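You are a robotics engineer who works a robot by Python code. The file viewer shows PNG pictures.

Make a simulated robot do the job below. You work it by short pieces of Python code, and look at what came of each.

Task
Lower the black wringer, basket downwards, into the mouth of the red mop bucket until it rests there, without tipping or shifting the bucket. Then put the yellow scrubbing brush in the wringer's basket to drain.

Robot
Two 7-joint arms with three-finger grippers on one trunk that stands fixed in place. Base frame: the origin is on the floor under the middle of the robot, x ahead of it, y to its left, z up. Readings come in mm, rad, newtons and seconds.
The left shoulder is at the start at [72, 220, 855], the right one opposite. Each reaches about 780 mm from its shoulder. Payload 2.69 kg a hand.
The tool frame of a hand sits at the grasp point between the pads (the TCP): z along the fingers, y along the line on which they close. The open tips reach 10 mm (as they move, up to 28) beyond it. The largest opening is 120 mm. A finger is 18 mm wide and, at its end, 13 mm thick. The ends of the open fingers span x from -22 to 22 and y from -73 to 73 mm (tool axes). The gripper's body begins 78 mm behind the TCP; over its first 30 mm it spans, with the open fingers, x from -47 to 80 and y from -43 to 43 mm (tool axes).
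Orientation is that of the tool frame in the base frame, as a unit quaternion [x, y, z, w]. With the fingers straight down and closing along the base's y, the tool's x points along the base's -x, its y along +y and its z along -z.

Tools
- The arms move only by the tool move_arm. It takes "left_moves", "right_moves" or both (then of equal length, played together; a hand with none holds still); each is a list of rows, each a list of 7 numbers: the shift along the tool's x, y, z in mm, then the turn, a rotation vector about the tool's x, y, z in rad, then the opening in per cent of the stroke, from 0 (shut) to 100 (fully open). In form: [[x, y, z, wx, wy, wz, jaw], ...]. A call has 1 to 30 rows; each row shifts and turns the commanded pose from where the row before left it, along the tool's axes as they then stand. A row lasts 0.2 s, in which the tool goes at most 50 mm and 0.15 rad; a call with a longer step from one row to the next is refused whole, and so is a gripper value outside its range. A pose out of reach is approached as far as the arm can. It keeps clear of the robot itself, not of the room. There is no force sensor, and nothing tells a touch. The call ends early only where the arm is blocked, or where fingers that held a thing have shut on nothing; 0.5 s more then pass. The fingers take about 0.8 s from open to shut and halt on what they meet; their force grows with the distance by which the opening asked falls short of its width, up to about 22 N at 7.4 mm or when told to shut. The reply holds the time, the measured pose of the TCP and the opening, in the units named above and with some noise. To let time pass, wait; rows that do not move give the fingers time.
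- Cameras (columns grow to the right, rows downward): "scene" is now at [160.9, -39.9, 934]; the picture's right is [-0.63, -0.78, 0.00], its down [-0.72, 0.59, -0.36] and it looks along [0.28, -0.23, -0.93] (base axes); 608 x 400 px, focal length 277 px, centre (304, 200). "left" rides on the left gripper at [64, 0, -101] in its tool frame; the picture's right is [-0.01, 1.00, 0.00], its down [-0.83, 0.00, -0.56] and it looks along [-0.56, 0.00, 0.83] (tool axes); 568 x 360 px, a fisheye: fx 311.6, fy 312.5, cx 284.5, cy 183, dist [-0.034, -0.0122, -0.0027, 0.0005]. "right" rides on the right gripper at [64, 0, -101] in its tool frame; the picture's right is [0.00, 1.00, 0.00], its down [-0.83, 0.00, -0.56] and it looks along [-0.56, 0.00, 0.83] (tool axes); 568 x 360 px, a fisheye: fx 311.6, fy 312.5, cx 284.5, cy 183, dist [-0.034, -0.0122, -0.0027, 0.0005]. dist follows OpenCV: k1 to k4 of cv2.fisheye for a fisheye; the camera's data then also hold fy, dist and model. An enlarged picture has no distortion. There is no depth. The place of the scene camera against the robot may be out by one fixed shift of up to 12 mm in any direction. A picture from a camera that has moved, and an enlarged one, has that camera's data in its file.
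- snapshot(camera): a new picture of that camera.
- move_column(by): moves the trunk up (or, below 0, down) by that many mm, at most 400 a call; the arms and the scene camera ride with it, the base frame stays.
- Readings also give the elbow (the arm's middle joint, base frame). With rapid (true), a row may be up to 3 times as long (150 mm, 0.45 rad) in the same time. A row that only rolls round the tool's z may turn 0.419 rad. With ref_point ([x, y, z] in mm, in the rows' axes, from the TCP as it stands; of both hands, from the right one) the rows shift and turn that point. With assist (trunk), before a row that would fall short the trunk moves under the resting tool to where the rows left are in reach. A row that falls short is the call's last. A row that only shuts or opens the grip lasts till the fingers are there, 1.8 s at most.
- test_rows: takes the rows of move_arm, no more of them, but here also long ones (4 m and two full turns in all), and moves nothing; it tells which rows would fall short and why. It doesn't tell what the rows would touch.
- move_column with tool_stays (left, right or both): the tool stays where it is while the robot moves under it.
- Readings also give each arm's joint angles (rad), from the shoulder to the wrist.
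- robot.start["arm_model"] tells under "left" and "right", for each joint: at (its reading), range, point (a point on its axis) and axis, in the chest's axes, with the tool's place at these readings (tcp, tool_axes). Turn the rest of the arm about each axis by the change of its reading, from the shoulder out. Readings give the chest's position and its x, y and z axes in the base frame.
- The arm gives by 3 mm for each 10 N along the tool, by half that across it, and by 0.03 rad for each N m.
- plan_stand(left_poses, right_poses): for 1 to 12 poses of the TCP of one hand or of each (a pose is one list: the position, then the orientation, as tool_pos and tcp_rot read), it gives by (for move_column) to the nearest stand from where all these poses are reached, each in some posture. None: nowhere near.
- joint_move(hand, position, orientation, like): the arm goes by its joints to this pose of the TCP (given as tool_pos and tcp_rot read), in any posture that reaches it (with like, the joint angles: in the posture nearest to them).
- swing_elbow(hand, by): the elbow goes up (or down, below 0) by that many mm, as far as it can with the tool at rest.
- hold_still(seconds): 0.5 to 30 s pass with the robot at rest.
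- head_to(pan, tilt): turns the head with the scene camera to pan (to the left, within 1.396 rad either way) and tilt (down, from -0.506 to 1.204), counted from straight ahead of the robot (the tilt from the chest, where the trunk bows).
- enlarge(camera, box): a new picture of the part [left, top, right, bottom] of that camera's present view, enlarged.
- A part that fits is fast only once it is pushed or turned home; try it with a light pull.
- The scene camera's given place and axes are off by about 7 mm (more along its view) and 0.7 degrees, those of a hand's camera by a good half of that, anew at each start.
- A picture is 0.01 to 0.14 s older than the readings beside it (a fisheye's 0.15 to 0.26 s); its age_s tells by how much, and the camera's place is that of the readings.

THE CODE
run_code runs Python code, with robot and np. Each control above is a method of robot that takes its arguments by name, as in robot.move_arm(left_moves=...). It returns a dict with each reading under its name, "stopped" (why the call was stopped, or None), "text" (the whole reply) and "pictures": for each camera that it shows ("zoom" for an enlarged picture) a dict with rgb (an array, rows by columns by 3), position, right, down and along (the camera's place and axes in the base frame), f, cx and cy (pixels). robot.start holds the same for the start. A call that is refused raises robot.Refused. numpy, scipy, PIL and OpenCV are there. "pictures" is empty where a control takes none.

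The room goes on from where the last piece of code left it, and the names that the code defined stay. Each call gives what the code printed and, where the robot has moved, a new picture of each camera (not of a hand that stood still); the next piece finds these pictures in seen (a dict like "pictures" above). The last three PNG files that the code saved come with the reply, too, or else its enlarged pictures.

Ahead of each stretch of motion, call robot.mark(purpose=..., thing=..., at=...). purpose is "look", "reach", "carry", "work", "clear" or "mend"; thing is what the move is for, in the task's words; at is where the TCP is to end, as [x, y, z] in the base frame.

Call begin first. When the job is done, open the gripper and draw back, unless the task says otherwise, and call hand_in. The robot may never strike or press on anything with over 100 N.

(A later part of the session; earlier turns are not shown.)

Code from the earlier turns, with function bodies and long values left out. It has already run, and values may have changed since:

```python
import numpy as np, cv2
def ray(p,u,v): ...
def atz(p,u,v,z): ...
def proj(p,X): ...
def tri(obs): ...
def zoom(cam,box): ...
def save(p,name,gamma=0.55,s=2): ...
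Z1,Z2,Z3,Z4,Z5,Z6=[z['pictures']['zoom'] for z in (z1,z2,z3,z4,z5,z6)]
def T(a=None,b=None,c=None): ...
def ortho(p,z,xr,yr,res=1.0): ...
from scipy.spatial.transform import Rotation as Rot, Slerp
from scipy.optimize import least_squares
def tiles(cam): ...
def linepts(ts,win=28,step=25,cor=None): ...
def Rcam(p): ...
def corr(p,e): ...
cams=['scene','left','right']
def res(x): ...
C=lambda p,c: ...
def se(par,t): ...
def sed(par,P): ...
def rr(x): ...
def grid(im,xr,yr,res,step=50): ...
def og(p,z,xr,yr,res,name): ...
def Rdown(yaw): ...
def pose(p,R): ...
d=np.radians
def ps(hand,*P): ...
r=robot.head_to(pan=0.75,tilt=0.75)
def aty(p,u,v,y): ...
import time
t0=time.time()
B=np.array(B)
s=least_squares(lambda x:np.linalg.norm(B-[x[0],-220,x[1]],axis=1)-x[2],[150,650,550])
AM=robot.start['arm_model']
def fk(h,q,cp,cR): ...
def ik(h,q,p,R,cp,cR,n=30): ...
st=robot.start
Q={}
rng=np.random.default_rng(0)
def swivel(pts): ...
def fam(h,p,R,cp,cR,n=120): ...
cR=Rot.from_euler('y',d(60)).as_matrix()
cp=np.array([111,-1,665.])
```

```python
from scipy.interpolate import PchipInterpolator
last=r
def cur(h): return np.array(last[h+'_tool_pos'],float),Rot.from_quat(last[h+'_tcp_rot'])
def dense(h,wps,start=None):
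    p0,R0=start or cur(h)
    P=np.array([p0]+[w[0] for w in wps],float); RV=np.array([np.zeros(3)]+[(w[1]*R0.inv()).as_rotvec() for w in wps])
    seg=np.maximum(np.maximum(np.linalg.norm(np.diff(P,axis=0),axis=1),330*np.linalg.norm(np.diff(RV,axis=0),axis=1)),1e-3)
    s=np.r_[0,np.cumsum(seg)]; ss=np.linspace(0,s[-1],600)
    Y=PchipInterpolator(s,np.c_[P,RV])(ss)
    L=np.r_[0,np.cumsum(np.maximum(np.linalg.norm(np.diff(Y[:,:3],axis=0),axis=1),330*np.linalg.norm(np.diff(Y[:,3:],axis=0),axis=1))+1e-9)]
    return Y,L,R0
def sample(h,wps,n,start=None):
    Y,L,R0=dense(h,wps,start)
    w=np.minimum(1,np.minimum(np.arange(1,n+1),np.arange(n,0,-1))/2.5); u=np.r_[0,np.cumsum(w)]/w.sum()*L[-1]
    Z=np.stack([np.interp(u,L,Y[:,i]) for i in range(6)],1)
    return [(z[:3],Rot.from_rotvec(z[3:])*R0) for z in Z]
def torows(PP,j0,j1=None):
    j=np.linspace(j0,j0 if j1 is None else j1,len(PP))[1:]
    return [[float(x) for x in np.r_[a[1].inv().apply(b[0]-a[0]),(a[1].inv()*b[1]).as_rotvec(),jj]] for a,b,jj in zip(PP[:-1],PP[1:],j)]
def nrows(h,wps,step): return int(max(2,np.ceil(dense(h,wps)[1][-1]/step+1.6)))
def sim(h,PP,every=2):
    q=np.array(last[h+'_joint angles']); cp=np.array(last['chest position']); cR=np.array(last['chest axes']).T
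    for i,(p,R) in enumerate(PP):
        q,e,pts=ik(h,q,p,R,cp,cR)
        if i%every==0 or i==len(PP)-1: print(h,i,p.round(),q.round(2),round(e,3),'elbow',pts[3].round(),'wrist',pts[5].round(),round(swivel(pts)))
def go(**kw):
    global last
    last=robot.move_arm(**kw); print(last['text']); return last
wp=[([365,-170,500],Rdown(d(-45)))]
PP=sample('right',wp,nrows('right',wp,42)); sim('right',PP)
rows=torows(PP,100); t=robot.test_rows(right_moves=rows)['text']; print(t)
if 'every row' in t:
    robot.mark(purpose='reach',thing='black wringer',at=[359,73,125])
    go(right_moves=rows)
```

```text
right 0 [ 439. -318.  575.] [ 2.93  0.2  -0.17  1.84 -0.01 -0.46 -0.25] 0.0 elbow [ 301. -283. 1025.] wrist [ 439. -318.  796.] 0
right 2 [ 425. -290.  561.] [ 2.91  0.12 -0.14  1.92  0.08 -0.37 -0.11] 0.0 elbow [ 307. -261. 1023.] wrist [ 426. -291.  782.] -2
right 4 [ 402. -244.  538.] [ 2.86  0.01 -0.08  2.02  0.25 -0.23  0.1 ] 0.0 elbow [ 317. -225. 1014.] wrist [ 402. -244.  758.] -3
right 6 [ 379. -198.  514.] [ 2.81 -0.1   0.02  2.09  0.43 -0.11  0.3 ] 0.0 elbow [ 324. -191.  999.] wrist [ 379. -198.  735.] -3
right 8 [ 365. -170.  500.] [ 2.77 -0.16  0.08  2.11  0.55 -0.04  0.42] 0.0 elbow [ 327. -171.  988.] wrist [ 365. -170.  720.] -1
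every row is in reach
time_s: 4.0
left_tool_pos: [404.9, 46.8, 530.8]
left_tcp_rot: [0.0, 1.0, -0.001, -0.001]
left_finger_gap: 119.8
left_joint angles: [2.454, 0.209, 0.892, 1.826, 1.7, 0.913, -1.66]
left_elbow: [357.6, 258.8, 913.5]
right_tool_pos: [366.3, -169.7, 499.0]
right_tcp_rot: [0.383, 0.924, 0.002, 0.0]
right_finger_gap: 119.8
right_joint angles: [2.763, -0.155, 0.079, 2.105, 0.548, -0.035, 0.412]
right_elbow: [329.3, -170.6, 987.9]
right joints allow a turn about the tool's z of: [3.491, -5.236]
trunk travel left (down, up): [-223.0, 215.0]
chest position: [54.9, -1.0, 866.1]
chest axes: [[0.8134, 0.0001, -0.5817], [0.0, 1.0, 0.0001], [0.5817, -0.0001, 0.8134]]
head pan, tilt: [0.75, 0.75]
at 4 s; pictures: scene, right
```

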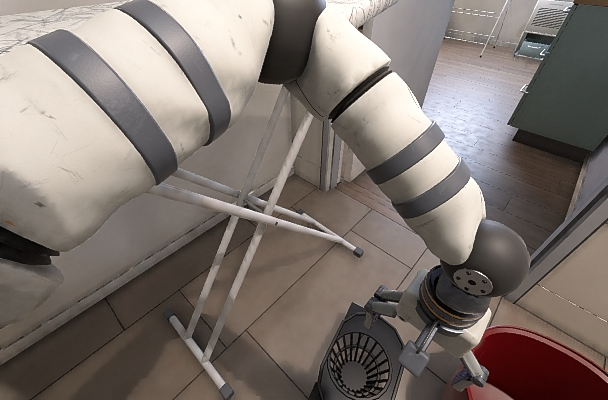

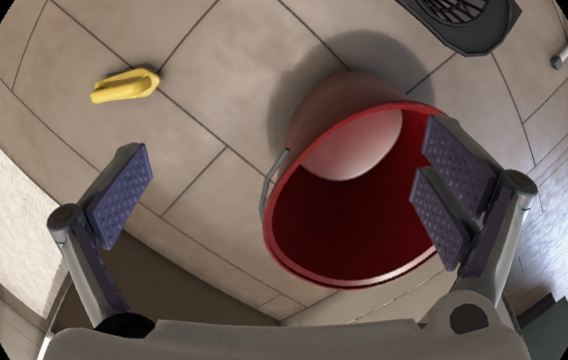

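```python
R1=seen['right']; Zr_b=zoom('right',[80,55,170,115]); Zr_k=zoom('right',[250,85,460,300]); TLr1=tiles('right')
save(Zr_b,'a.png',0.8);save(Zr_k,'b.png');save(Z3,'c.png',0.8)
def to_swivel(h,q,p,R,cp,cR,sw):
    for _ in range(300):
        x,Rx,pts,axs=fk(h,q,cp,cR); s0=swivel(pts)
        if abs(s0-sw)<1: break
        J=np.r_[np.cross(axs,x-pts).T/300,axs.T]; n=np.linalg.svd(J)[2][-1]
        if (swivel(fk(h,q+.01*n,cp,cR)[2])-s0)*(sw-s0)<0: n=-n
        q,_,_=ik(h,q+.03*n,p,R,cp,cR)
    return q,pts
h='right'
for sw in (60,85):
  for pend in (60,):
    p0,R0=cur(h); q,pts=to_swivel(h,np.array(last[h+'_joint angles']),p0,R0,np.array(last['chest position']),np.array(last['chest axes']).T,sw)
    print('start',q.round(2),pts[3].round())
    for s_ in np.linspace(0,1,11):
        cR=Rot.from_euler('y',d(35.6+(pend-35.6)*s_)).as_matrix(); cp=np.array([55+57*s_,-1,866-200*s_])
        q,e,pts=ik(h,q,p0-[0,0,200*s_],R0,cp,cR)
    print('low',q.round(2),round(e,3),pts[3].round(),round(swivel(pts)))
    a=(p0-[0,0,200],R0)
    for n,p,R in (('pre',[359,73,200],Rdown(d(-71))),('pick',[359,73,125],Rdown(d(-71))),('lift',[350,0,450],Rdown(d(-71))),('above',[515,-320,450],Rdown(d(-74))),('place',[515,-320,300],Rdown(d(-74)))):
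        em=0
        for pp,RR in sample(h,[(p,R)],12,a): q,e,pts=ik(h,q,pp,RR,cp,cR); em=max(em,e)
        a=(np.array(p,float),R); print(n,q.round(2),round(em,3),pts[3].round(),round(swivel(pts)))
```

```text
start [ 2.39  0.64  0.81  2.1  -1.78 -0.93  2.25] [ 315. -380.  883.]
low [ 2.72  0.75  0.9   2.3  -1.94 -1.08  2.4 ] 0.0 [ 350. -404.  655.] 68
pre [ 2.16 -0.05  1.23  1.54 -2.04 -1.27  2.98] 0.0 [ 377. -181.  512.] 96
pick [ 2.01 -0.11  1.15  1.27 -2.11 -1.12  2.88] 0.0 [ 351. -164.  475.] 97
lift [ 2.35  0.22  1.87  2.07 -1.67 -1.89  2.98] 0.093 [ 404. -259.  580.] 110
above [ 2.32  1.03  2.05  1.73 -1.69 -1.81  1.95] 0.093 [ 290. -458.  610.] 105
place [ 2.05  0.99  1.93  1.63 -1.88 -1.46  1.9 ] 0.0 [ 281. -450.  559.] 97
start [ 1.97  0.82  1.33  2.1  -1.92 -1.3   2.13] [ 283. -415.  799.]
low [ 2.22  0.89  1.47  2.3  -2.03 -1.44  2.24] 0.0 [ 309. -431.  567.] 92
pre [ 1.95  0.    1.46  1.54 -2.24 -1.47  2.85] 0.0 [ 349. -193.  466.] 114
pick [ 1.84 -0.06  1.39  1.27 -2.31 -1.27  2.76] 0.0 [ 325. -177.  442.] 115
lift [ 2.32  0.22  1.9   2.07 -1.68 -1.92  2.97] 0.099 [ 402. -258.  573.] 112
above [ 2.29  1.02  2.08  1.73 -1.7  -1.82  1.94] 0.099 [ 291. -457.  607.] 106
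place [ 2.02  0.98  1.96  1.63 -1.89 -1.48  1.89] 0.0 [ 280. -449.  555.] 98
at 4 s; pictures: a.png, b.png, c.png
```

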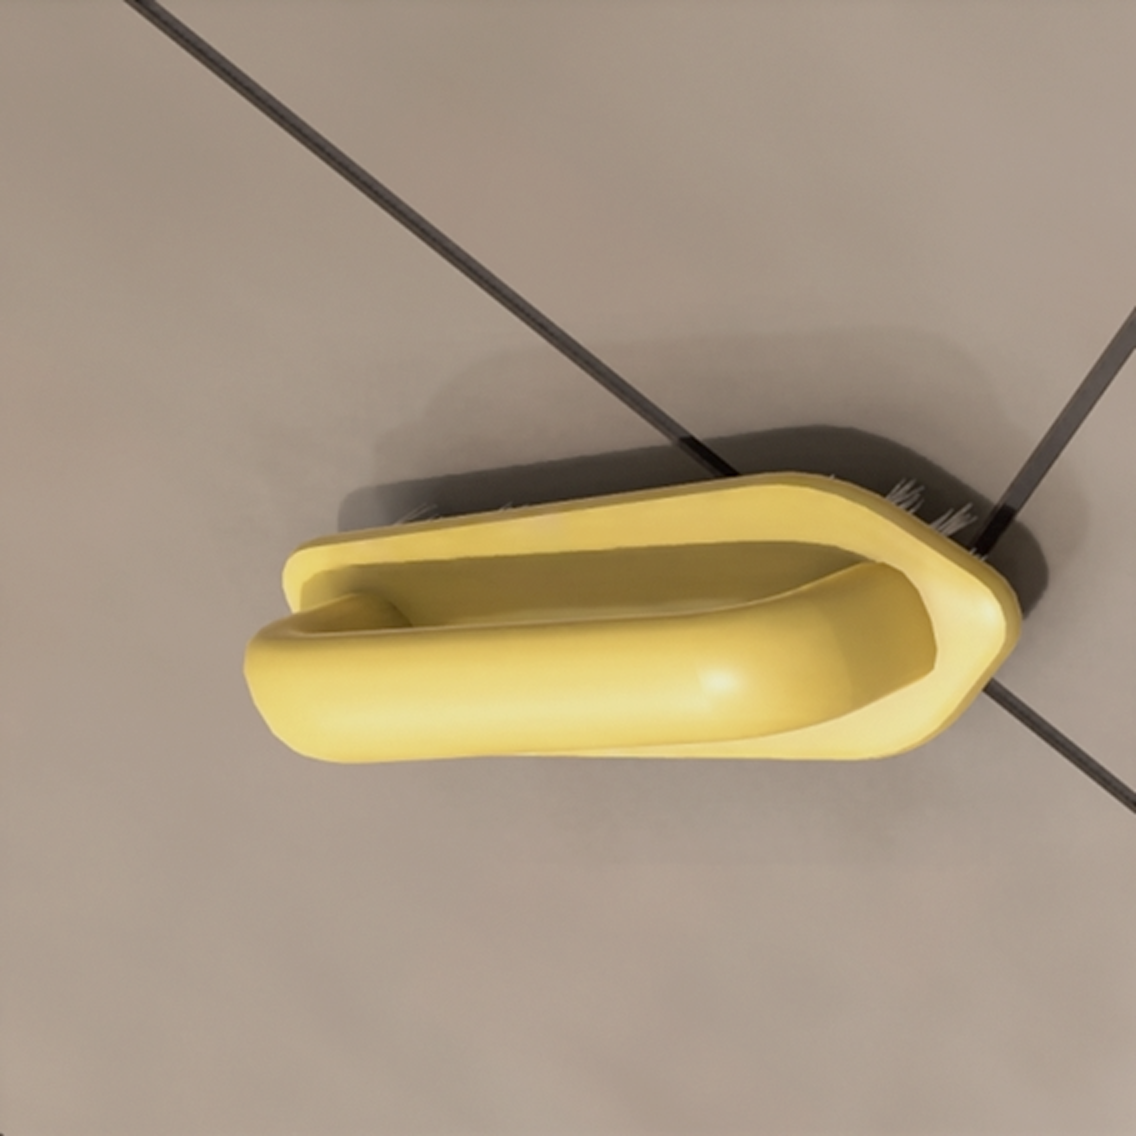

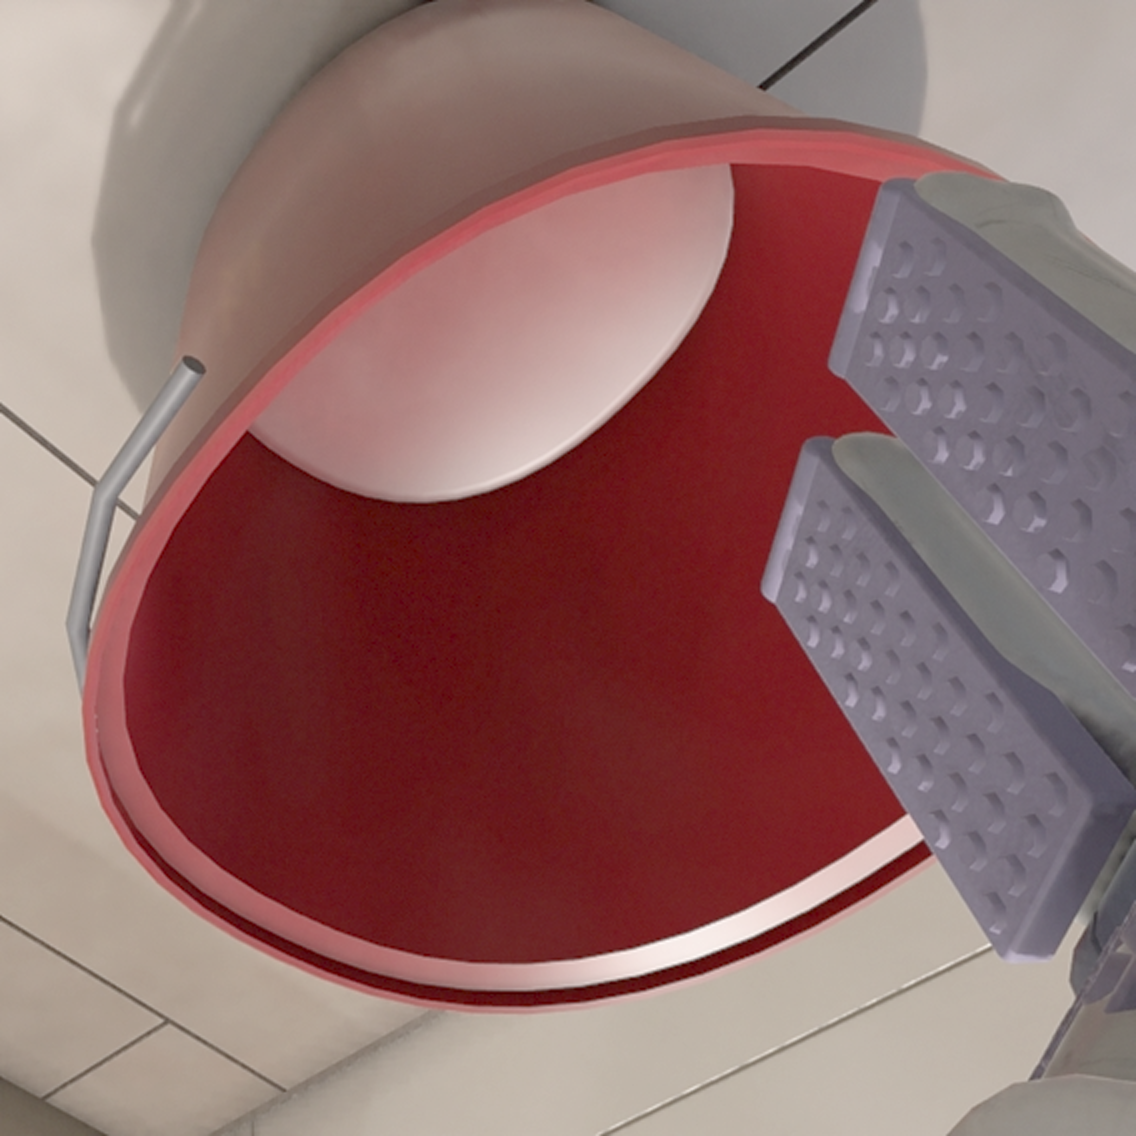

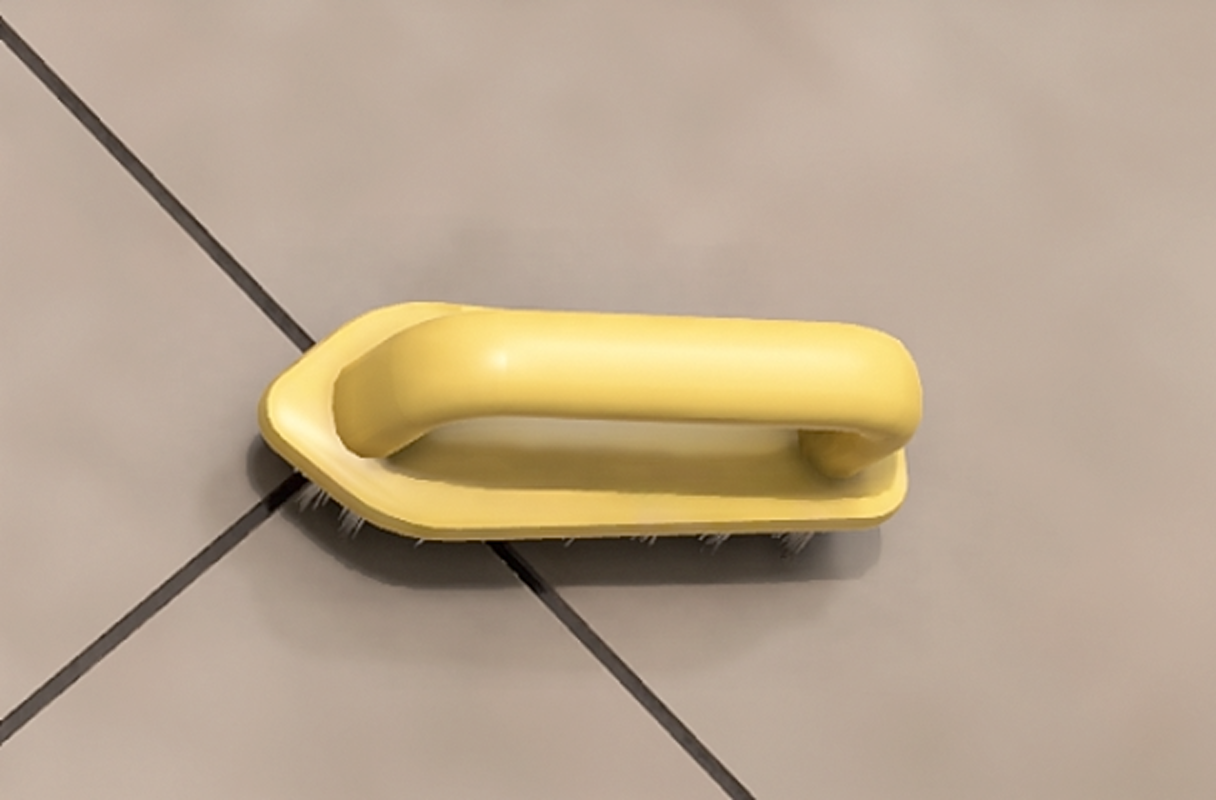

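```python
h='right'; cp=np.array(last['chest position']); cR=np.array(last['chest axes']).T
pt=np.array([360,-140,470.]); Rt=Rdown(d(-62))
q,e,pts=ik(h,[2.39,0.6,0.81,2.05,1.36,0.93,-0.5],pt,Rt,cp,cR); q1,pts=to_swivel(h,q,pt,Rt,cp,cR,58); print(q1,pts[3])
q0=np.array(last[h+'_joint angles']); dev=0
for s_ in np.linspace(0,1,7):
    x,Rx,pts,_=fk(h,q0+(q1-q0)*s_,cp,cR); print(x.round(),Rx[:,2].round(2),pts[3].round()); dev=max(dev,np.linalg.norm(x-(cur(h)[0]*(1-s_)+pt*s_)))
print(dev)
```

```text
[ 2.3129  0.5014  0.7894  2.0397  1.3056  0.8833 -0.4691] [ 336.6569 -343.5324  866.7732]
[ 365. -172.  498.] [-0.  0. -1.] [ 328. -174.  986.]
[ 370. -140.  483.] [ 0.06  0.09 -0.99] [ 340. -202.  969.]
[ 376. -119.  475.] [ 0.11  0.13 -0.99] [ 348. -231.  949.]
[ 379. -111.  470.] [ 0.14  0.12 -0.98] [ 352. -260.  928.]
[ 379. -113.  468.] [ 0.13  0.09 -0.99] [ 351. -288.  907.]
[ 373. -124.  468.] [ 0.09  0.05 -1.  ] [ 346. -316.  887.]
[ 360. -140.  470.] [-0.  0. -1.] [ 337. -344.  867.]
48.9806475129929
at 4 s; pictures: none, as the robot has not moved
```

```python
pt=np.array([345,-180,430.]); Rt=Rdown(d(-66))
q,e,pts=ik(h,q1,pt,Rt,cp,cR); q1,pts=to_swivel(h,q,pt,Rt,cp,cR,55); print(q1,pts[3])
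thumbL=np.array([[405,-38,521],[405,-50,570],[405,-20,610],[341,22,633]]); dm=1e9
for s_ in np.linspace(0,1,9):
    x,Rx,pts,_=fk(h,q0+(q1-q0)*s_,cp,cR)
    G=x+np.array([[22,73,10],[22,85,-35],[22,60,-70],[80,43,-78],[80,43,-108],[90,20,-101],[47,50,-150]])@Rx.T
    dd=np.linalg.norm(G[:,None]-thumbL[None],axis=2).min(); dm=min(dm,dd); print(x.round(),round(dd))
if dm>45:
    robot.mark(purpose='reach',thing='black wringer',at=[359,73,125])
    last=robot.joint_move(hand='right',position=pt.tolist(),orientation=Rt.as_quat().tolist(),like=q1.tolist()); print(last['text'])
    last=robot.move_column(by=-70); print(last['text'])
```

```text
[ 2.2319  0.5917  0.703   2.0306  1.1438  0.8166 -0.3949] [ 323.7398 -368.4374  843.0597]
[ 365. -172.  498.] 59
[ 365. -151.  483.] 42
[ 367. -137.  472.] 32
[ 368. -129.  462.] 30
[ 369. -128.  454.] 36
[ 368. -133.  447.] 47
[ 364. -144.  441.] 56
[ 357. -160.  435.] 62
[ 345. -180.  430.] 74
at 4 s; pictures: none, as the robot has not moved
```

```python
pt=np.array([355,-195,400.]); Rt=Rdown(d(-55))
q,e,pts=ik(h,q1,pt,Rt,cp,cR); q1,pts=to_swivel(h,q,pt,Rt,cp,cR,50); print(q1,pts[3])
dm=1e9
for s_ in np.linspace(0,1,9):
    x,Rx,pts,_=fk(h,q0+(q1-q0)*s_,cp,cR)
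    G=x+np.array([[22,73,10],[22,85,-35],[22,60,-70],[47,43,-78],[47,43,-108],[90,20,-101],[47,50,-150]])@Rx.T
    dd=np.linalg.norm(G[:,None]-thumbL[None],axis=2).min(); dm=min(dm,dd); print(x.round(),round(dd))
if dm>45:
    robot.mark(purpose='reach',thing='black wringer',at=[359,73,125])
    last=robot.joint_move(hand='right',position=pt.tolist(),orientation=Rt.as_quat().tolist(),like=q1.tolist()); print(last['text'])
    last=robot.move_column(by=-50); print(last['text'])
```

```text
[ 2.1857  0.5653  0.645   1.9163  1.139   0.72   -0.63  ] [ 326.0587 -362.8019  830.3515]
[ 365. -172.  498.] 59
[ 368. -152.  481.] 42
[ 372. -139.  468.] 32
[ 376. -133.  455.] 33
[ 378. -133.  444.] 42
[ 378. -141.  432.] 57
[ 375. -154.  421.] 61
[ 368. -172.  410.] 71
[ 355. -195.  400.] 88
at 4 s; pictures: none, as the robot has not moved
```

```python
for pend in (55,65):
    p0,R0=np.array([355,-140,400.]),Rdown(d(-62))
    q=np.array(last[h+'_joint angles']); cp=np.array(last['chest position']); cR=np.array(last['chest axes']).T
    for pp,RR in sample(h,[(p0,R0)],12): q,e,pts=ik(h,q,pp,RR,cp,cR)
    print('start',q.round(2),pts[3].round(),swivel(pts))
    for s_ in np.linspace(0,1,11):
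        cR=Rot.from_euler('y',d(35.6+(pend-35.6)*s_)).as_matrix(); cp=np.array([55+57*s_,-1,866-200*s_])
        q,e,pts=ik(h,q,p0-[0,0,200*s_],R0,cp,cR)
    print('low',q.round(2),round(e,3),pts[3].round(),round(swivel(pts)))
    a=(p0-[0,0,200],R0)
    for n,p,R in (('pre',[359,73,190],Rdown(d(-71))),('pick',[359,73,125],Rdown(d(-71))),('lift',[350,0,450],Rdown(d(-71))),('above',[515,-320,450],Rdown(d(-74))),('place',[515,-320,300],Rdown(d(-74)))):
        em=0
        for pp,RR in sample(h,[(p,R)],12,a): q,e,pts=ik(h,q,pp,RR,cp,cR); em=max(em,e)
        a=(np.array(p,float),R); print(n,q.round(2),round(em,3),pts[3].round(),round(swivel(pts)))
```

```text
start [ 2.41 -0.19  0.12  1.88  0.72  0.12  0.58] [ 355. -162.  890.] 5.7133211170068545
low [ 2.73 -0.09  0.24  2.07  0.64  0.36  0.6 ] 0.0 [ 413. -189.  680.] 17
pre [ 2.5  -0.38  0.67  1.51  1.6   0.68 -0.01] 0.0 [386. -97. 619.] 48
pick [ 2.25 -0.38  0.61  1.27  1.52  0.69 -0.09] 0.0 [371. -98. 554.] 54
lift [ 2.93  0.2   1.31  2.15  1.82  1.22 -0.05] 0.0 [ 394. -252.  757.] 66
above [ 2.93  1.04  1.11  1.74  1.75  1.43 -1.2 ] 0.0 [ 285. -459.  704.] 77
place [ 2.61  0.95  1.01  1.64  1.59  1.07 -1.18] 0.0 [ 313. -444.  649.] 67
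start [ 2.41 -0.19  0.12  1.88  0.72  0.12  0.58] [ 355. -162.  890.] 5.7133211170068545
low [ 2.91 -0.09  0.23  2.06  0.65  0.35  0.59] 0.0 [ 409. -188.  681.] 16
pre [ 2.68 -0.38  0.67  1.51  1.61  0.68 -0.02] 0.0 [384. -97. 619.] 48
pick [ 2.43 -0.38  0.61  1.27  1.54  0.68 -0.11] 0.0 [369. -98. 555.] 54
lift [ 2.93  0.24  1.46  2.14  1.73  1.41 -0.03] 0.0 [ 404. -262.  709.] 78
above [ 2.92  1.06  1.36  1.73  1.67  1.53 -1.19] 0.0 [ 285. -461.  678.] 85
place [ 2.63  0.99  1.24  1.63  1.5   1.18 -1.19] 0.0 [ 302. -450.  625.] 75
at 4 s; pictures: none, as the robot has not moved
```

```python
wp=[([355,-140,410],Rdown(d(-62)))]
rows=torows(sample('right',wp,nrows('right',wp,42)),100); t=robot.test_rows(right_moves=rows)['text']; print(t)
assert 'every row' in t
robot.mark(purpose='reach',thing='black wringer',at=[359,73,125])
last=robot.move_arm(right_moves=rows); print(last['right_joint angles'],last['stopped'])
last=robot.move_column(by=-45); print(last['left_elbow'],last['right_tool_pos'],last['stopped'])
if last['left_elbow'][1]<270 and not last['stopped']:
    last=robot.move_column(by=-155)
    robot.mark(purpose='look',thing='black wringer and red mop bucket',at=list(last['right_tool_pos']))
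    last=robot.head_to(pan=-0.15,tilt=0.85)
print(last['text'])
```

```text
every row is in reach
[2.445, -0.18, 0.133, 1.923, 0.712, 0.134, 0.579] None
[365.7, 271.5, 849.7] [354.2, -142.0, 364.9] None
time_s: 6.5
left_tool_pos: [403.6, 47.2, 486.2]
left_tcp_rot: [0.0, 1.0, -0.001, -0.001]
left_finger_gap: 119.8
left_joint angles: [2.436, 0.262, 0.976, 1.866, 1.609, 1.0, -1.607]
left_elbow: [365.7, 271.5, 849.7]
right_tool_pos: [354.2, -142.0, 364.9]
right_tcp_rot: [0.514, 0.858, -0.001, 0.001]
right_finger_gap: 119.8
right_joint angles: [2.489, -0.157, 0.159, 1.951, 0.737, 0.18, 0.543]
right_elbow: [366.1, -172.0, 854.3]
trunk travel left (down, up): [-178.0, 260.0]
chest position: [66.2, -0.0, 823.0]
chest axes: [[0.7839, 0.0, -0.6209], [0.0, 1.0, 0.0], [0.6209, 0.0, 0.7839]]
head pan, tilt: [0.75, 0.75]
at 7 s; pictures: scene, right, left
```

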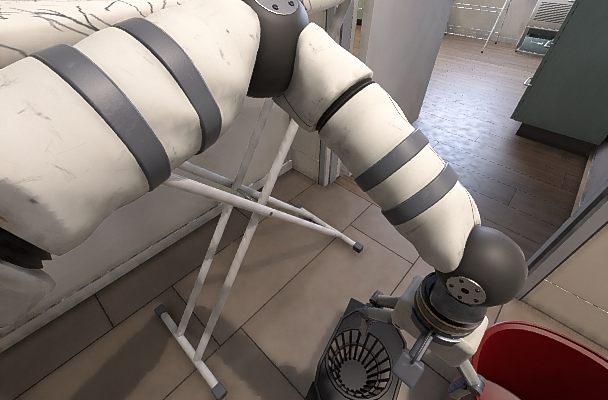

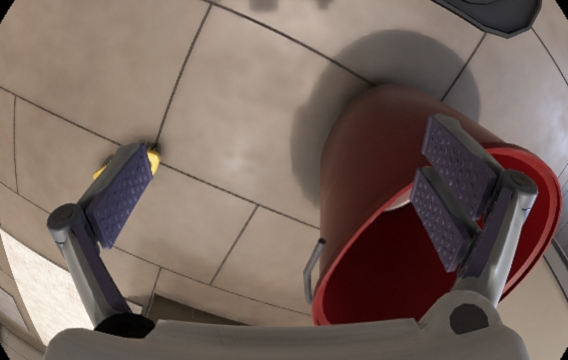

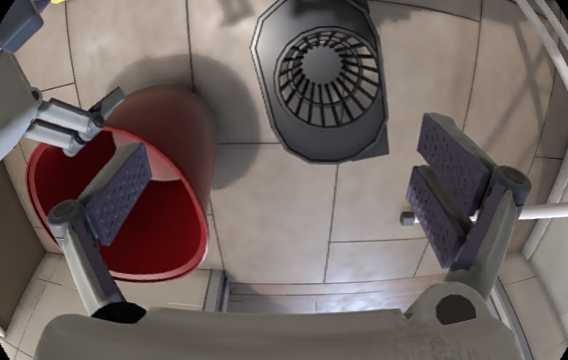

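```python
robot.mark(purpose='reach',thing='black wringer',at=[359,73,125])
last=robot.move_column(by=-155); print(last['stopped'])
robot.mark(purpose='look',thing='black wringer and red mop bucket',at=[float(v) for v in last['right_tool_pos']])
last=robot.head_to(pan=-0.15,tilt=0.8)
print(last['text'])
```

```text
None
time_s: 10.7
left_tool_pos: [404.9, 47.0, 332.4]
left_tcp_rot: [0.001, 1.0, -0.002, 0.001]
left_finger_gap: 119.8
left_joint angles: [2.615, 0.281, 0.995, 2.051, 1.517, 1.018, -1.417]
left_elbow: [409.8, 280.0, 692.7]
right_tool_pos: [354.0, -142.4, 209.6]
right_tcp_rot: [0.513, 0.859, -0.002, 0.001]
right_finger_gap: 119.8
right_joint angles: [2.63, -0.049, 0.264, 2.121, 0.696, 0.398, 0.532]
right_elbow: [418.0, -195.8, 686.5]
trunk travel left (down, up): [-23.0, 415.0]
chest position: [113.3, 0.2, 662.8]
chest axes: [[0.6745, 0.0, -0.7383], [0.0, 1.0, 0.0], [0.7383, 0.0, 0.6745]]
head pan, tilt: [-0.152, 0.799]
at 11 s; pictures: scene, right, left
```

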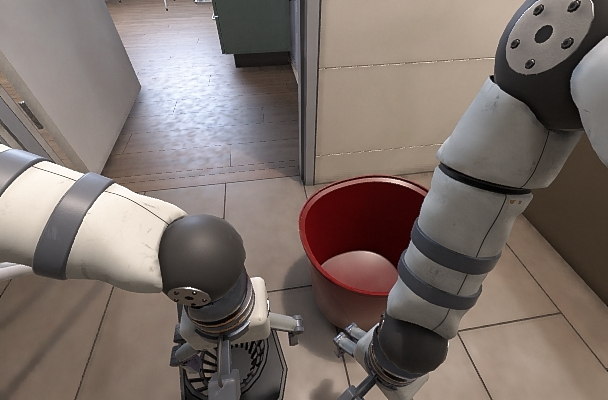

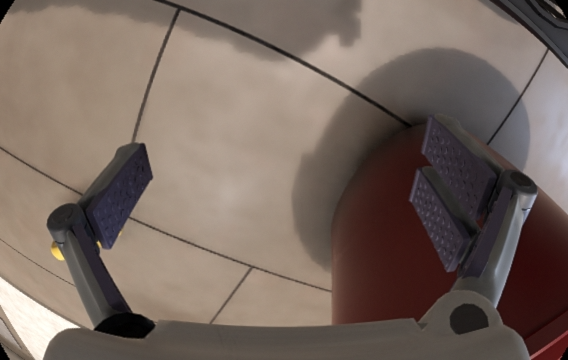

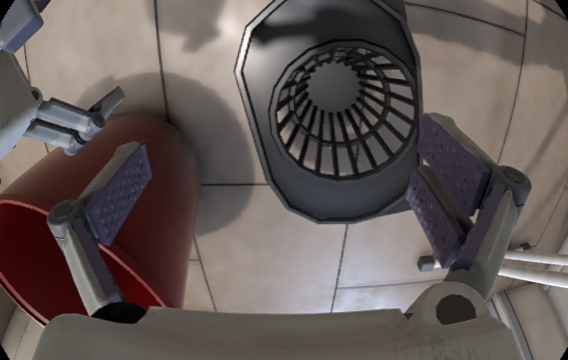

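```python
V2=dict(seen); TL2={c:tiles(c) for c in cams}
Zw=zoom('left',[225,0,435,230]); Zw2=zoom('left',[230,0,330,100])
og(C(Zw,'left'),126,(270,640),(-30,260),0.4,'a.png'); save(Zw,'b.png'); save(Zw2,'c.png')
def Rtilt(yaw,pitch): return Rot.from_euler('z',yaw)*Rot.from_euler('y',-pitch)*Rot.from_quat([0,1,0,0])
for pL,RL in (([380,250,260],Rtilt(d(-55),d(35))),([340,270,230],Rtilt(d(-55),d(38)))):
    print(RL.as_matrix()[:,2],np.array(pL)+RL.apply([64,0,-101]))
    wpL=[(pL,RL)]; PL=sample('left',wpL,nrows('left',wpL,42)); sim('left',PL,3)
```

```text
[ 0.329  -0.4698 -0.8192] [316.7019 340.3991 306.0255]
left 0 [405.  47. 332.] [ 2.62  0.28  1.    2.05  1.52  1.02 -1.42] 0.0 elbow [410. 278. 694.] wrist [404.  48. 553.] -63
left 3 [399.  95. 315.] [ 2.63  0.46  0.85  2.26  1.15  0.92 -1.46] 0.0 elbow [394. 331. 692.] wrist [372. 113. 533.] -60
left 6 [391. 159. 292.] [ 2.62  0.8   0.59  2.4   0.59  0.77 -1.67] 0.0 elbow [342. 418. 673.] wrist [336. 210. 500.] -56
left 9 [383. 224. 269.] [ 2.7   1.15  0.3   2.3   0.2   0.38 -2.03] 0.0 elbow [255. 483. 660.] wrist [313. 312. 458.] -47
left 11 [380. 250. 260.] [ 2.76  1.26  0.2   2.2   0.08  0.17 -2.16] 0.0 elbow [225. 496. 655.] wrist [308. 354. 441.] -44
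[ 0.3531 -0.5043 -0.788 ] [275.407  362.2484 270.1868]
left 0 [405.  47. 332.] [ 2.62  0.28  1.    2.05  1.52  1.02 -1.42] 0.0 elbow [410. 278. 694.] wrist [404.  48. 553.] -63
left 3 [390.  99. 308.] [ 2.62  0.47  0.82  2.3   1.06  0.92 -1.39] 0.0 elbow [394. 334. 687.] wrist [360. 120. 526.] -60
left 6 [369. 170. 276.] [ 2.56  0.85  0.52  2.44  0.37  0.79 -1.57] 0.0 elbow [331. 430. 656.] wrist [309. 225. 481.] -54
left 9 [348. 242. 243.] [ 2.58  1.29  0.27  2.27 -0.17  0.33 -1.88] 0.0 elbow [218. 498. 637.] wrist [272. 336. 427.] -42
left 11 [340. 270. 230.] [ 2.45  1.46  0.4   2.13 -0.39  0.08 -1.93] 0.0 elbow [171. 509. 624.] wrist [262. 381. 404.] -41
at 11 s; pictures: a.png, b.png, c.png
```

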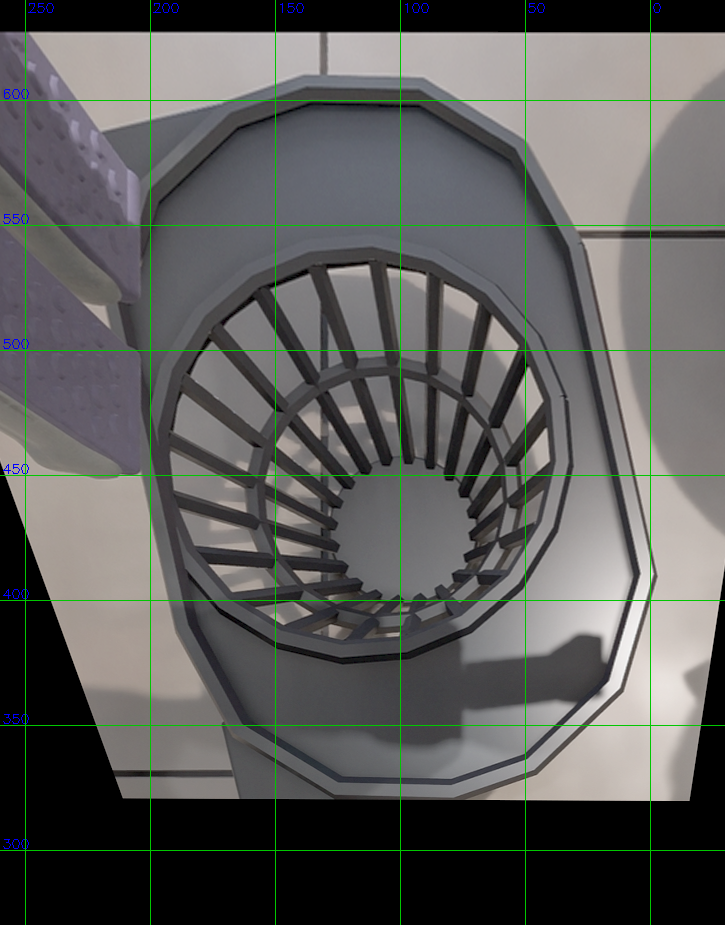

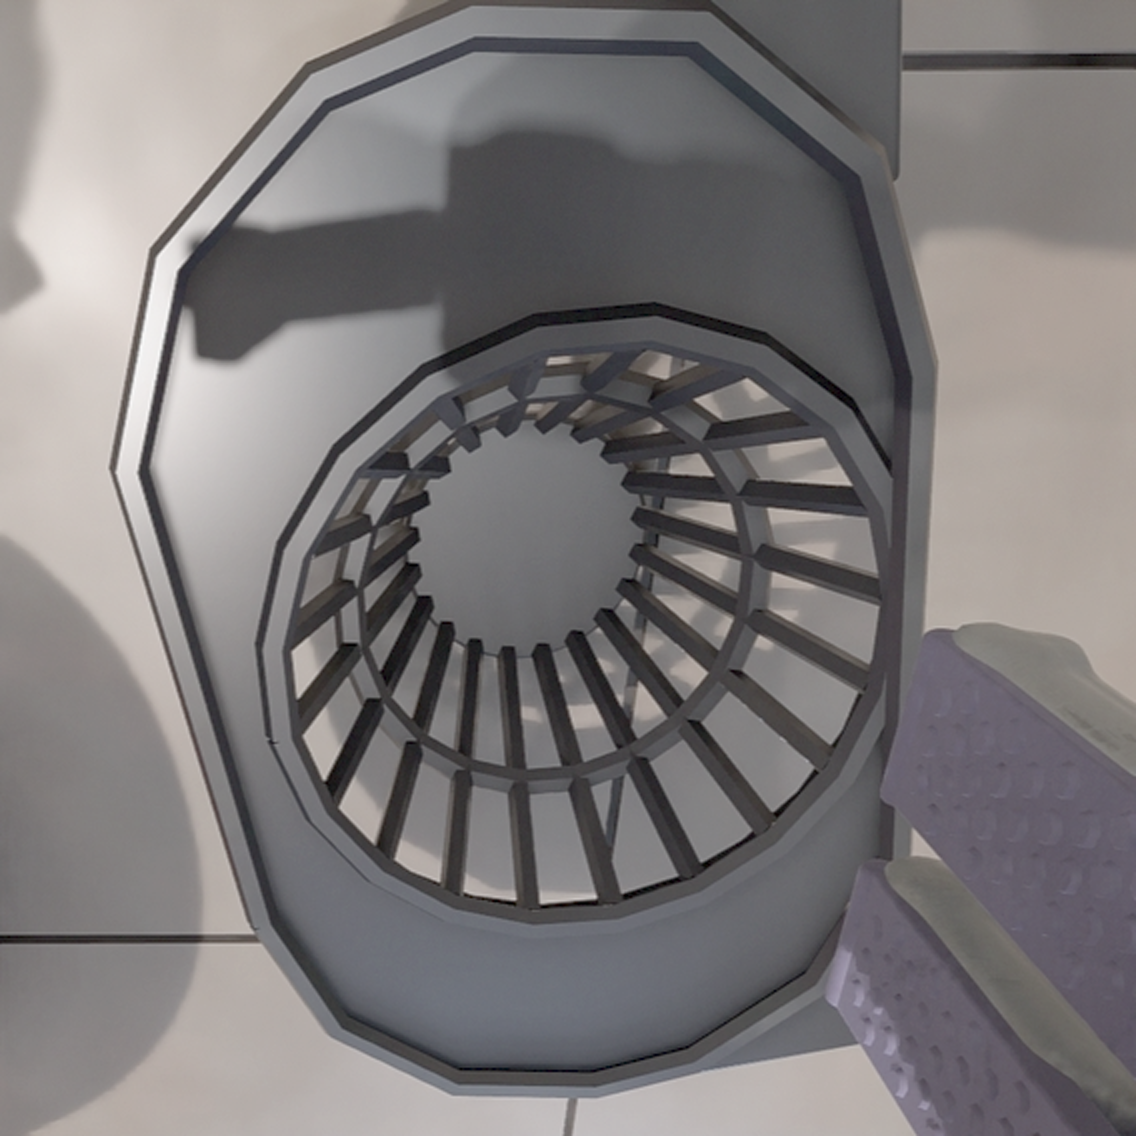

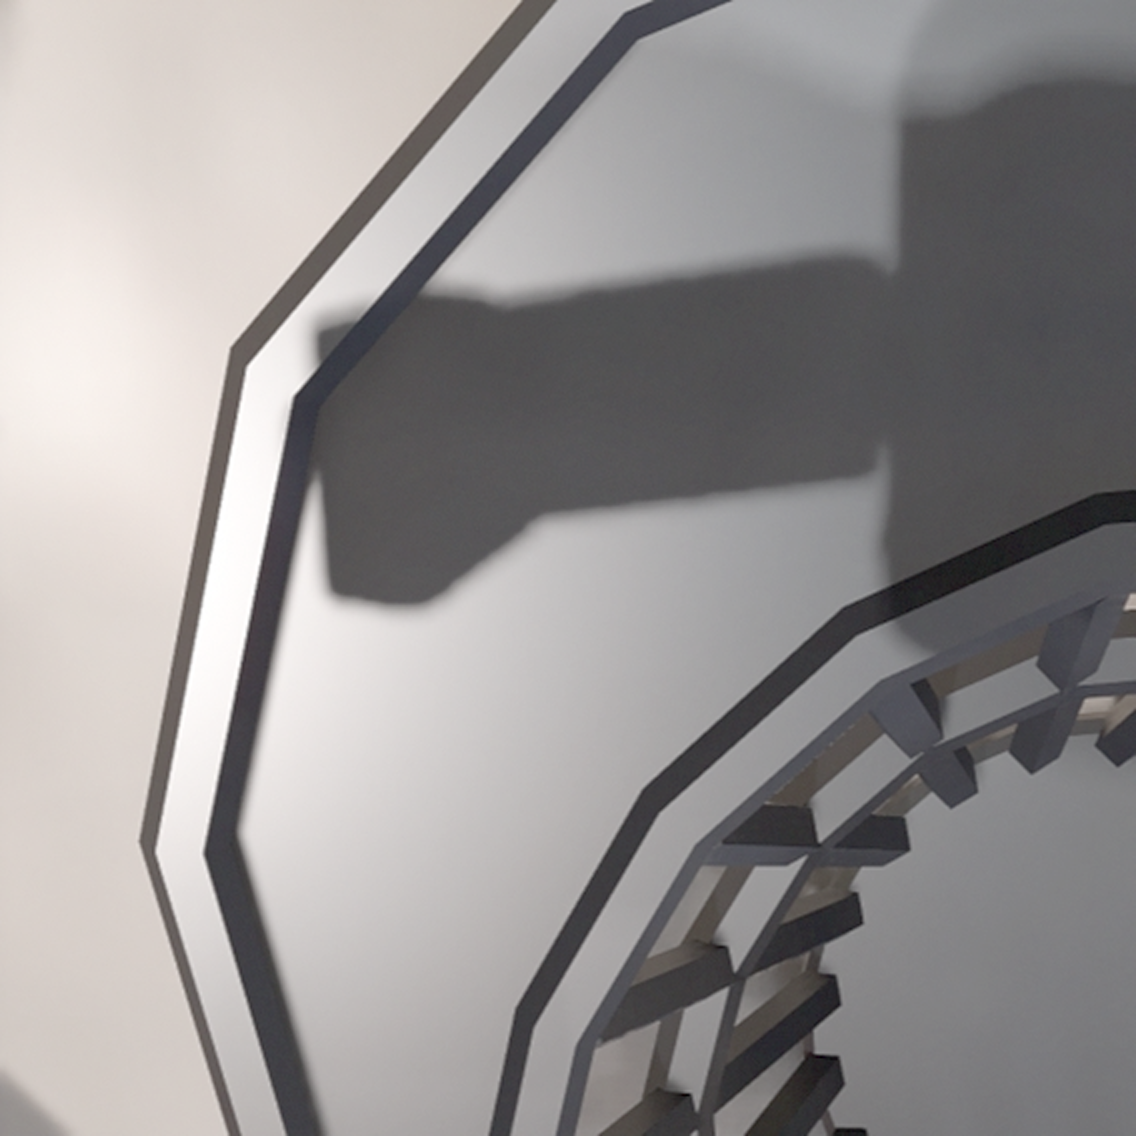

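```python
h='left'; cp=np.array(last['chest position']); cR=np.array(last['chest axes']).T
q0=np.array(last['left_joint angles'])
pL,RL=np.array([370,262,250.]),Rtilt(d(-55),d(33))
q,e,pts=ik(h,[2.5,0.3,-0.2,2.05,1.0,-0.9,-0.5],pL,RL,cp,cR); print(q,e)
qL,pts=to_swivel(h,q,pL,RL,cp,cR,12); print(qL,pts[3],pts[5],pL+RL.apply([64,0,-101]))
def segd(P,a,b):
    a=np.array(a,float);b=np.array(b,float);t=np.clip((P-a)@(b-a)/((b-a)@(b-a)),0,1);return np.linalg.norm(P-a-t*(b-a))
legs=[((841,447,15),(130,447,850)),((184,478,15),(790,480,850))]
for s_ in np.linspace(0,1,9):
    x,Rx,pts,_=fk(h,q0+(qL-q0)*s_,cp,cR)
    print(x.round(),Rx[:,2].round(2),'el',pts[3].round(),'wr',pts[5].round(),[round(min(segd(P,*l) for l in legs)) for P in (pts[3],(pts[3]+pts[5])/2,pts[5],x+Rx@[80,0,-101])])
```

```text
[ 2.5     0.6829  0.0855  1.15    0.4211 -0.9554 -1.9996] 0.6087677966769264
[ 2.5439  0.798   0.0864  1.1482  0.373  -1.0174 -2.0842] [332.1898 428.7582 648.7505] [475.0798 510.6057 434.4631] [307.6617 351.0283 299.8488]
[404.  47. 332.] [ 0. -0. -1.] el [410. 278. 694.] wr [403.  48. 552.] [202, 291, 399, 418]
[468.  49. 310.] [ 0.12 -0.16 -0.98] el [406. 299. 688.] wr [442.  85. 526.] [182, 263, 363, 396]
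[527.  69. 296.] [ 0.24 -0.29 -0.93] el [400. 319. 682.] wr [474. 132. 500.] [161, 231, 317, 358]
[573. 104. 287.] [ 0.34 -0.38 -0.86] el [393. 338. 676.] wr [498. 188. 477.] [139, 195, 262, 307]
[598. 149. 281.] [ 0.39 -0.46 -0.8 ] el [384. 358. 670.] wr [513. 249. 458.] [118, 155, 201, 247]
[601. 200. 275.] [ 0.38 -0.52 -0.76] el [374. 376. 664.] wr [517. 315. 443.] [96, 113, 136, 183]
[582. 255. 268.] [ 0.32 -0.58 -0.75] el [362. 394. 659.] wr [512. 382. 434.] [75, 70, 69, 127]
[541. 313. 262.] [ 0.2  -0.61 -0.77] el [349. 411. 654.] wr [498. 448. 431.] [53, 30, 8, 94]
[481. 372. 263.] [ 0.03 -0.63 -0.78] el [334. 427. 649.] wr [475. 511. 434.] [32, 24, 33, 44]
at 11 s; pictures: none, as the robot has not moved
```

```python
F=fam('left',pL,RL,cp,cR,200)
for f in F: print('  ',round(f[0]),f[1].round(2),f[2].round())
```

```text
-179 [ 0.65 -0.12 -2.49  2.18  0.63  1.93  1.75] [ 97. 201. 358.]
   -175 [ 0.62 -0.08 -2.53  2.18  0.68  1.89  1.81] [ 87. 214. 358.]
   -174 [ 0.6  -0.06 -2.54  2.18 -2.45 -1.87 -1.31] [ 84. 219. 359.]
   -68 [ 0.6   1.45  2.54  2.18 -2.07 -0.45 -0.25] [138. 507. 592.]
   -67 [ 0.66  1.46  2.47  2.18 -2.08 -0.43 -0.23] [140. 508. 594.]
   -65 [ 0.8   1.47  2.32  2.18 -2.1  -0.41 -0.2 ] [145. 508. 598.]
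   -65 [ 0.82  1.47  2.3   2.18 -2.1  -0.41 -0.2 ] [145. 508. 599.]
   -63 [ 1.08  1.49  2.02  2.18 -2.12 -0.38 -0.16] [151. 509. 604.]
   -58 [-1.15  1.65 -2.07  2.18 -2.21 -0.32 -0.04] [166. 509. 616.]
   -58 [-1.12  1.65 -2.1   2.18 -2.21 -0.32 -0.03] [167. 509. 617.]
   -57 [-0.98  1.66 -2.25  2.18 -2.23 -0.31  0.  ] [170. 508. 619.]
   -56 [-0.83  1.68 -2.41  2.18 -2.27 -0.29  0.05] [175. 508. 623.]
   -56 [-0.8   1.68 -2.45  2.18 -2.28 -0.28  0.06] [176. 508. 624.]
   -55 [-0.74  1.69 -2.5   2.18 -2.3  -0.28  0.09] [178. 508. 625.]
   -54 [ 2.43  1.45  0.6   2.18 -2.31 -0.27  0.11] [180. 507. 626.]
   -49 [ 2.67  1.37  0.31  2.18  0.58  0.21 -2.74] [199. 504. 640.]
   -48 [ 2.68  1.36  0.3   2.18 -2.58 -0.21  0.43] [200. 504. 640.]
   -48 [ 2.68  1.36  0.3   2.18  0.56  0.21 -2.71] [200. 504. 641.]
   -47 [ 2.7   1.35  0.27  2.18  0.5   0.2  -2.64] [204. 503. 643.]
   -38 [ 2.79  1.21  0.1   2.18 -0.26  0.18 -1.81] [236. 491. 662.]
   -32 [ 2.8   1.12  0.03  2.18  2.49 -0.22  1.78] [256. 482. 672.]
   -28 [ 2.8   1.07  0.    2.18  2.36 -0.25  1.93] [267. 476. 677.]
   -7 [ 2.76  0.75 -0.16  2.18 -1.11  0.54 -0.69] [332. 423. 696.]
   1 [ 2.73  0.64 -0.21  2.18  2.   -0.65  2.55] [353. 399. 697.]
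   3 [ 2.73  0.61 -0.23  2.18 -1.14  0.68 -0.57] [359. 392. 697.]
   30 [ 2.59  0.23 -0.41  2.18 -1.11  1.07 -0.33] [408. 297. 675.]
   32 [ 2.57  0.19 -0.43  2.18 -1.1   1.11 -0.31] [411. 288. 671.]
   38 [ 2.53  0.11 -0.48  2.18 -1.08  1.19 -0.27] [415. 267. 661.]
   53 [ 2.42 -0.08 -0.61  2.18  2.14 -1.4   3.  ] [419. 215. 630.]
   55 [ 2.4  -0.11 -0.64  2.18 -0.99  1.43 -0.12] [418. 207. 624.]
   174 [ 0.72 -0.2  -2.42  2.18  0.55  1.99  1.66] [115. 180. 358.]
   178 [ 0.68 -0.16 -2.46  2.18 -2.55 -1.95 -1.43] [104. 192. 358.]
at 11 s; pictures: none, as the robot has not moved
```

```python
q,e,pts=ik(h,[2.59,0.23,-0.41,2.18,-1.11,1.07,-0.33],pL,RL,cp,cR); print(q,e)
qL,pts=to_swivel(h,q,pL,RL,cp,cR,30); print(qL,pts[3],pts[5],pL+RL.apply([64,0,-101]))
for s_ in np.linspace(0,1,9):
    x,Rx,pts,_=fk(h,q0+(qL-q0)*s_,cp,cR)
    print(x.round(),Rx[:,2].round(2),'y',Rx[:,1].round(2),'el',pts[3].round(),'wr',pts[5].round(),[round(min(segd(P,*l) for l in legs)) for P in (pts[3],(pts[3]+pts[5])/2,pts[5],x+Rx@[80,0,-101],x+Rx@[0,85,0])])
```

```text
[ 2.5901  0.2295 -0.414   2.1848 -1.1062  1.0691 -0.3346] 2.7665177778892085e-05
[ 2.5901  0.2295 -0.414   2.1848 -1.1062  1.0691 -0.3346] [407.651  297.7458 675.2344] [301.1152 360.3208 434.8676] [307.6617 351.0283 299.8488]
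[404.  47. 332.] [ 0. -0. -1.] y [ 0.  1. -0.] el [410. 278. 694.] wr [403.  48. 552.] [202, 291, 399, 418, 339]
[444.  98. 297.] [ 0.21  0.1  -0.97] y [0.03 0.99 0.11] el [410. 279. 689.] wr [397.  76. 512.] [200, 273, 371, 382, 286]
[476. 142. 277.] [ 0.4   0.15 -0.91] y [0.09 0.98 0.2 ] el [411. 281. 685.] wr [389. 109. 477.] [197, 254, 340, 342, 240]
[497. 175. 267.] [ 0.54  0.12 -0.83] y [0.17 0.95 0.25] el [411. 283. 681.] wr [378. 148. 450.] [194, 232, 308, 295, 205]
[504. 198. 260.] [ 0.63  0.04 -0.77] y [0.29 0.92 0.28] el [410. 286. 678.] wr [365. 189. 430.] [191, 209, 274, 253, 183]
[495. 214. 254.] [ 0.66 -0.09 -0.75] y [0.43 0.86 0.28] el [410. 289. 676.] wr [350. 233. 419.] [187, 186, 242, 216, 173]
[469. 227. 248.] [ 0.61 -0.22 -0.76] y [0.58 0.78 0.23] el [409. 292. 675.] wr [334. 277. 416.] [184, 163, 212, 182, 173]
[427. 242. 246.] [ 0.49 -0.35 -0.8 ] y [0.72 0.68 0.14] el [408. 295. 675.] wr [318. 320. 421.] [181, 141, 185, 153, 184]
[370. 262. 250.] [ 0.31 -0.45 -0.84] y [ 0.82  0.57 -0.  ] el [408. 298. 675.] wr [301. 360. 435.] [179, 120, 164, 135, 181]
at 11 s; pictures: none, as the robot has not moved
```

```python
pL=np.array([365,258,245.]); RL=Rtilt(d(-60),d(33))
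q,e,pts=ik('left',qL,pL,RL,cp,cR); qL,pts=to_swivel('left',q,pL,RL,cp,cR,31); print(qL,e,pts[3],pts[5])
robot.mark(purpose='clear',thing='way to the black wringer',at=pL.tolist())
last=robot.joint_move(hand='left',position=pL.tolist(),orientation=RL.as_quat().tolist(),like=qL.tolist()); print(last['text'])
```

```text
[ 2.5687  0.213  -0.4185  2.1576 -1.1553  1.0656 -0.3577] 1.161402171517495e-06 [409.3545 293.2191 669.4779] [304.9466 361.9502 429.8598]
time_s: 13.9
left_tool_pos: [364.5, 258.1, 244.9]
left_tcp_rot: [0.477, 0.831, -0.143, 0.246]
left_finger_gap: 119.8
left_joint angles: [2.574, 0.222, -0.415, 2.162, -1.155, 1.059, -0.363]
left_elbow: [410.1, 297.3, 671.7]
right_tool_pos: [353.9, -142.4, 209.5]
right_tcp_rot: [0.513, 0.859, -0.002, 0.001]
right_finger_gap: 119.8
right_joint angles: [2.632, -0.049, 0.264, 2.121, 0.696, 0.398, 0.532]
right_elbow: [418.0, -195.8, 686.5]
trunk travel left (down, up): [-23.0, 415.0]
chest position: [113.4, 0.3, 662.5]
chest axes: [[0.6744, -0.0001, -0.7383], [0.0, 1.0, -0.0001], [0.7383, 0.0001, 0.6744]]
head pan, tilt: [-0.152, 0.799]
at 14 s; pictures: scene, left
```

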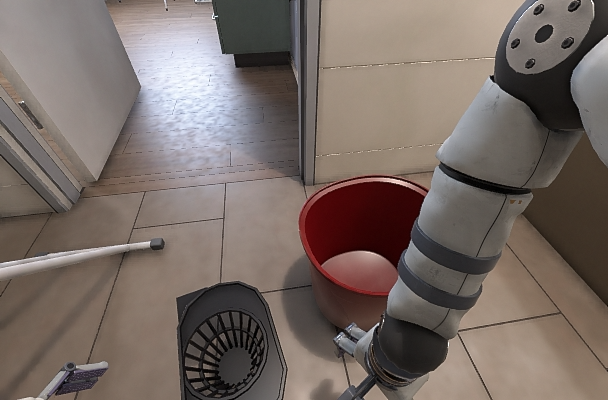

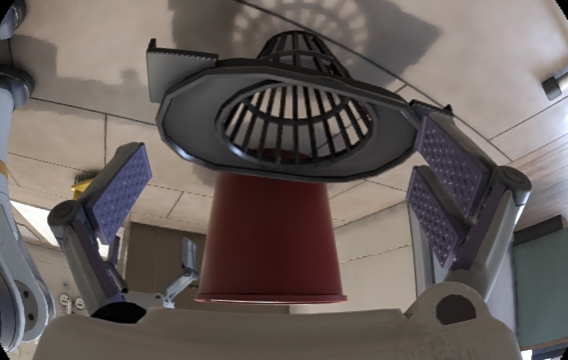

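```python
TL3={c:tiles(c) for c in ('scene','left')}
Zh1=zoom('left',[135,25,235,125]); Zh2=zoom('left',[400,85,465,140]); Zh3=zoom('left',[140,20,460,200]); Zbk=zoom('left',[185,160,355,315])
Zs3=zoom('scene',[150,275,320,400]); Zs4=zoom('scene',[290,165,450,335])
save(Zh1,'a.png');save(Zh2,'b.png');save(Zh3,'c.png')
```

```text
at 14 s; pictures: a.png, b.png, c.png
```

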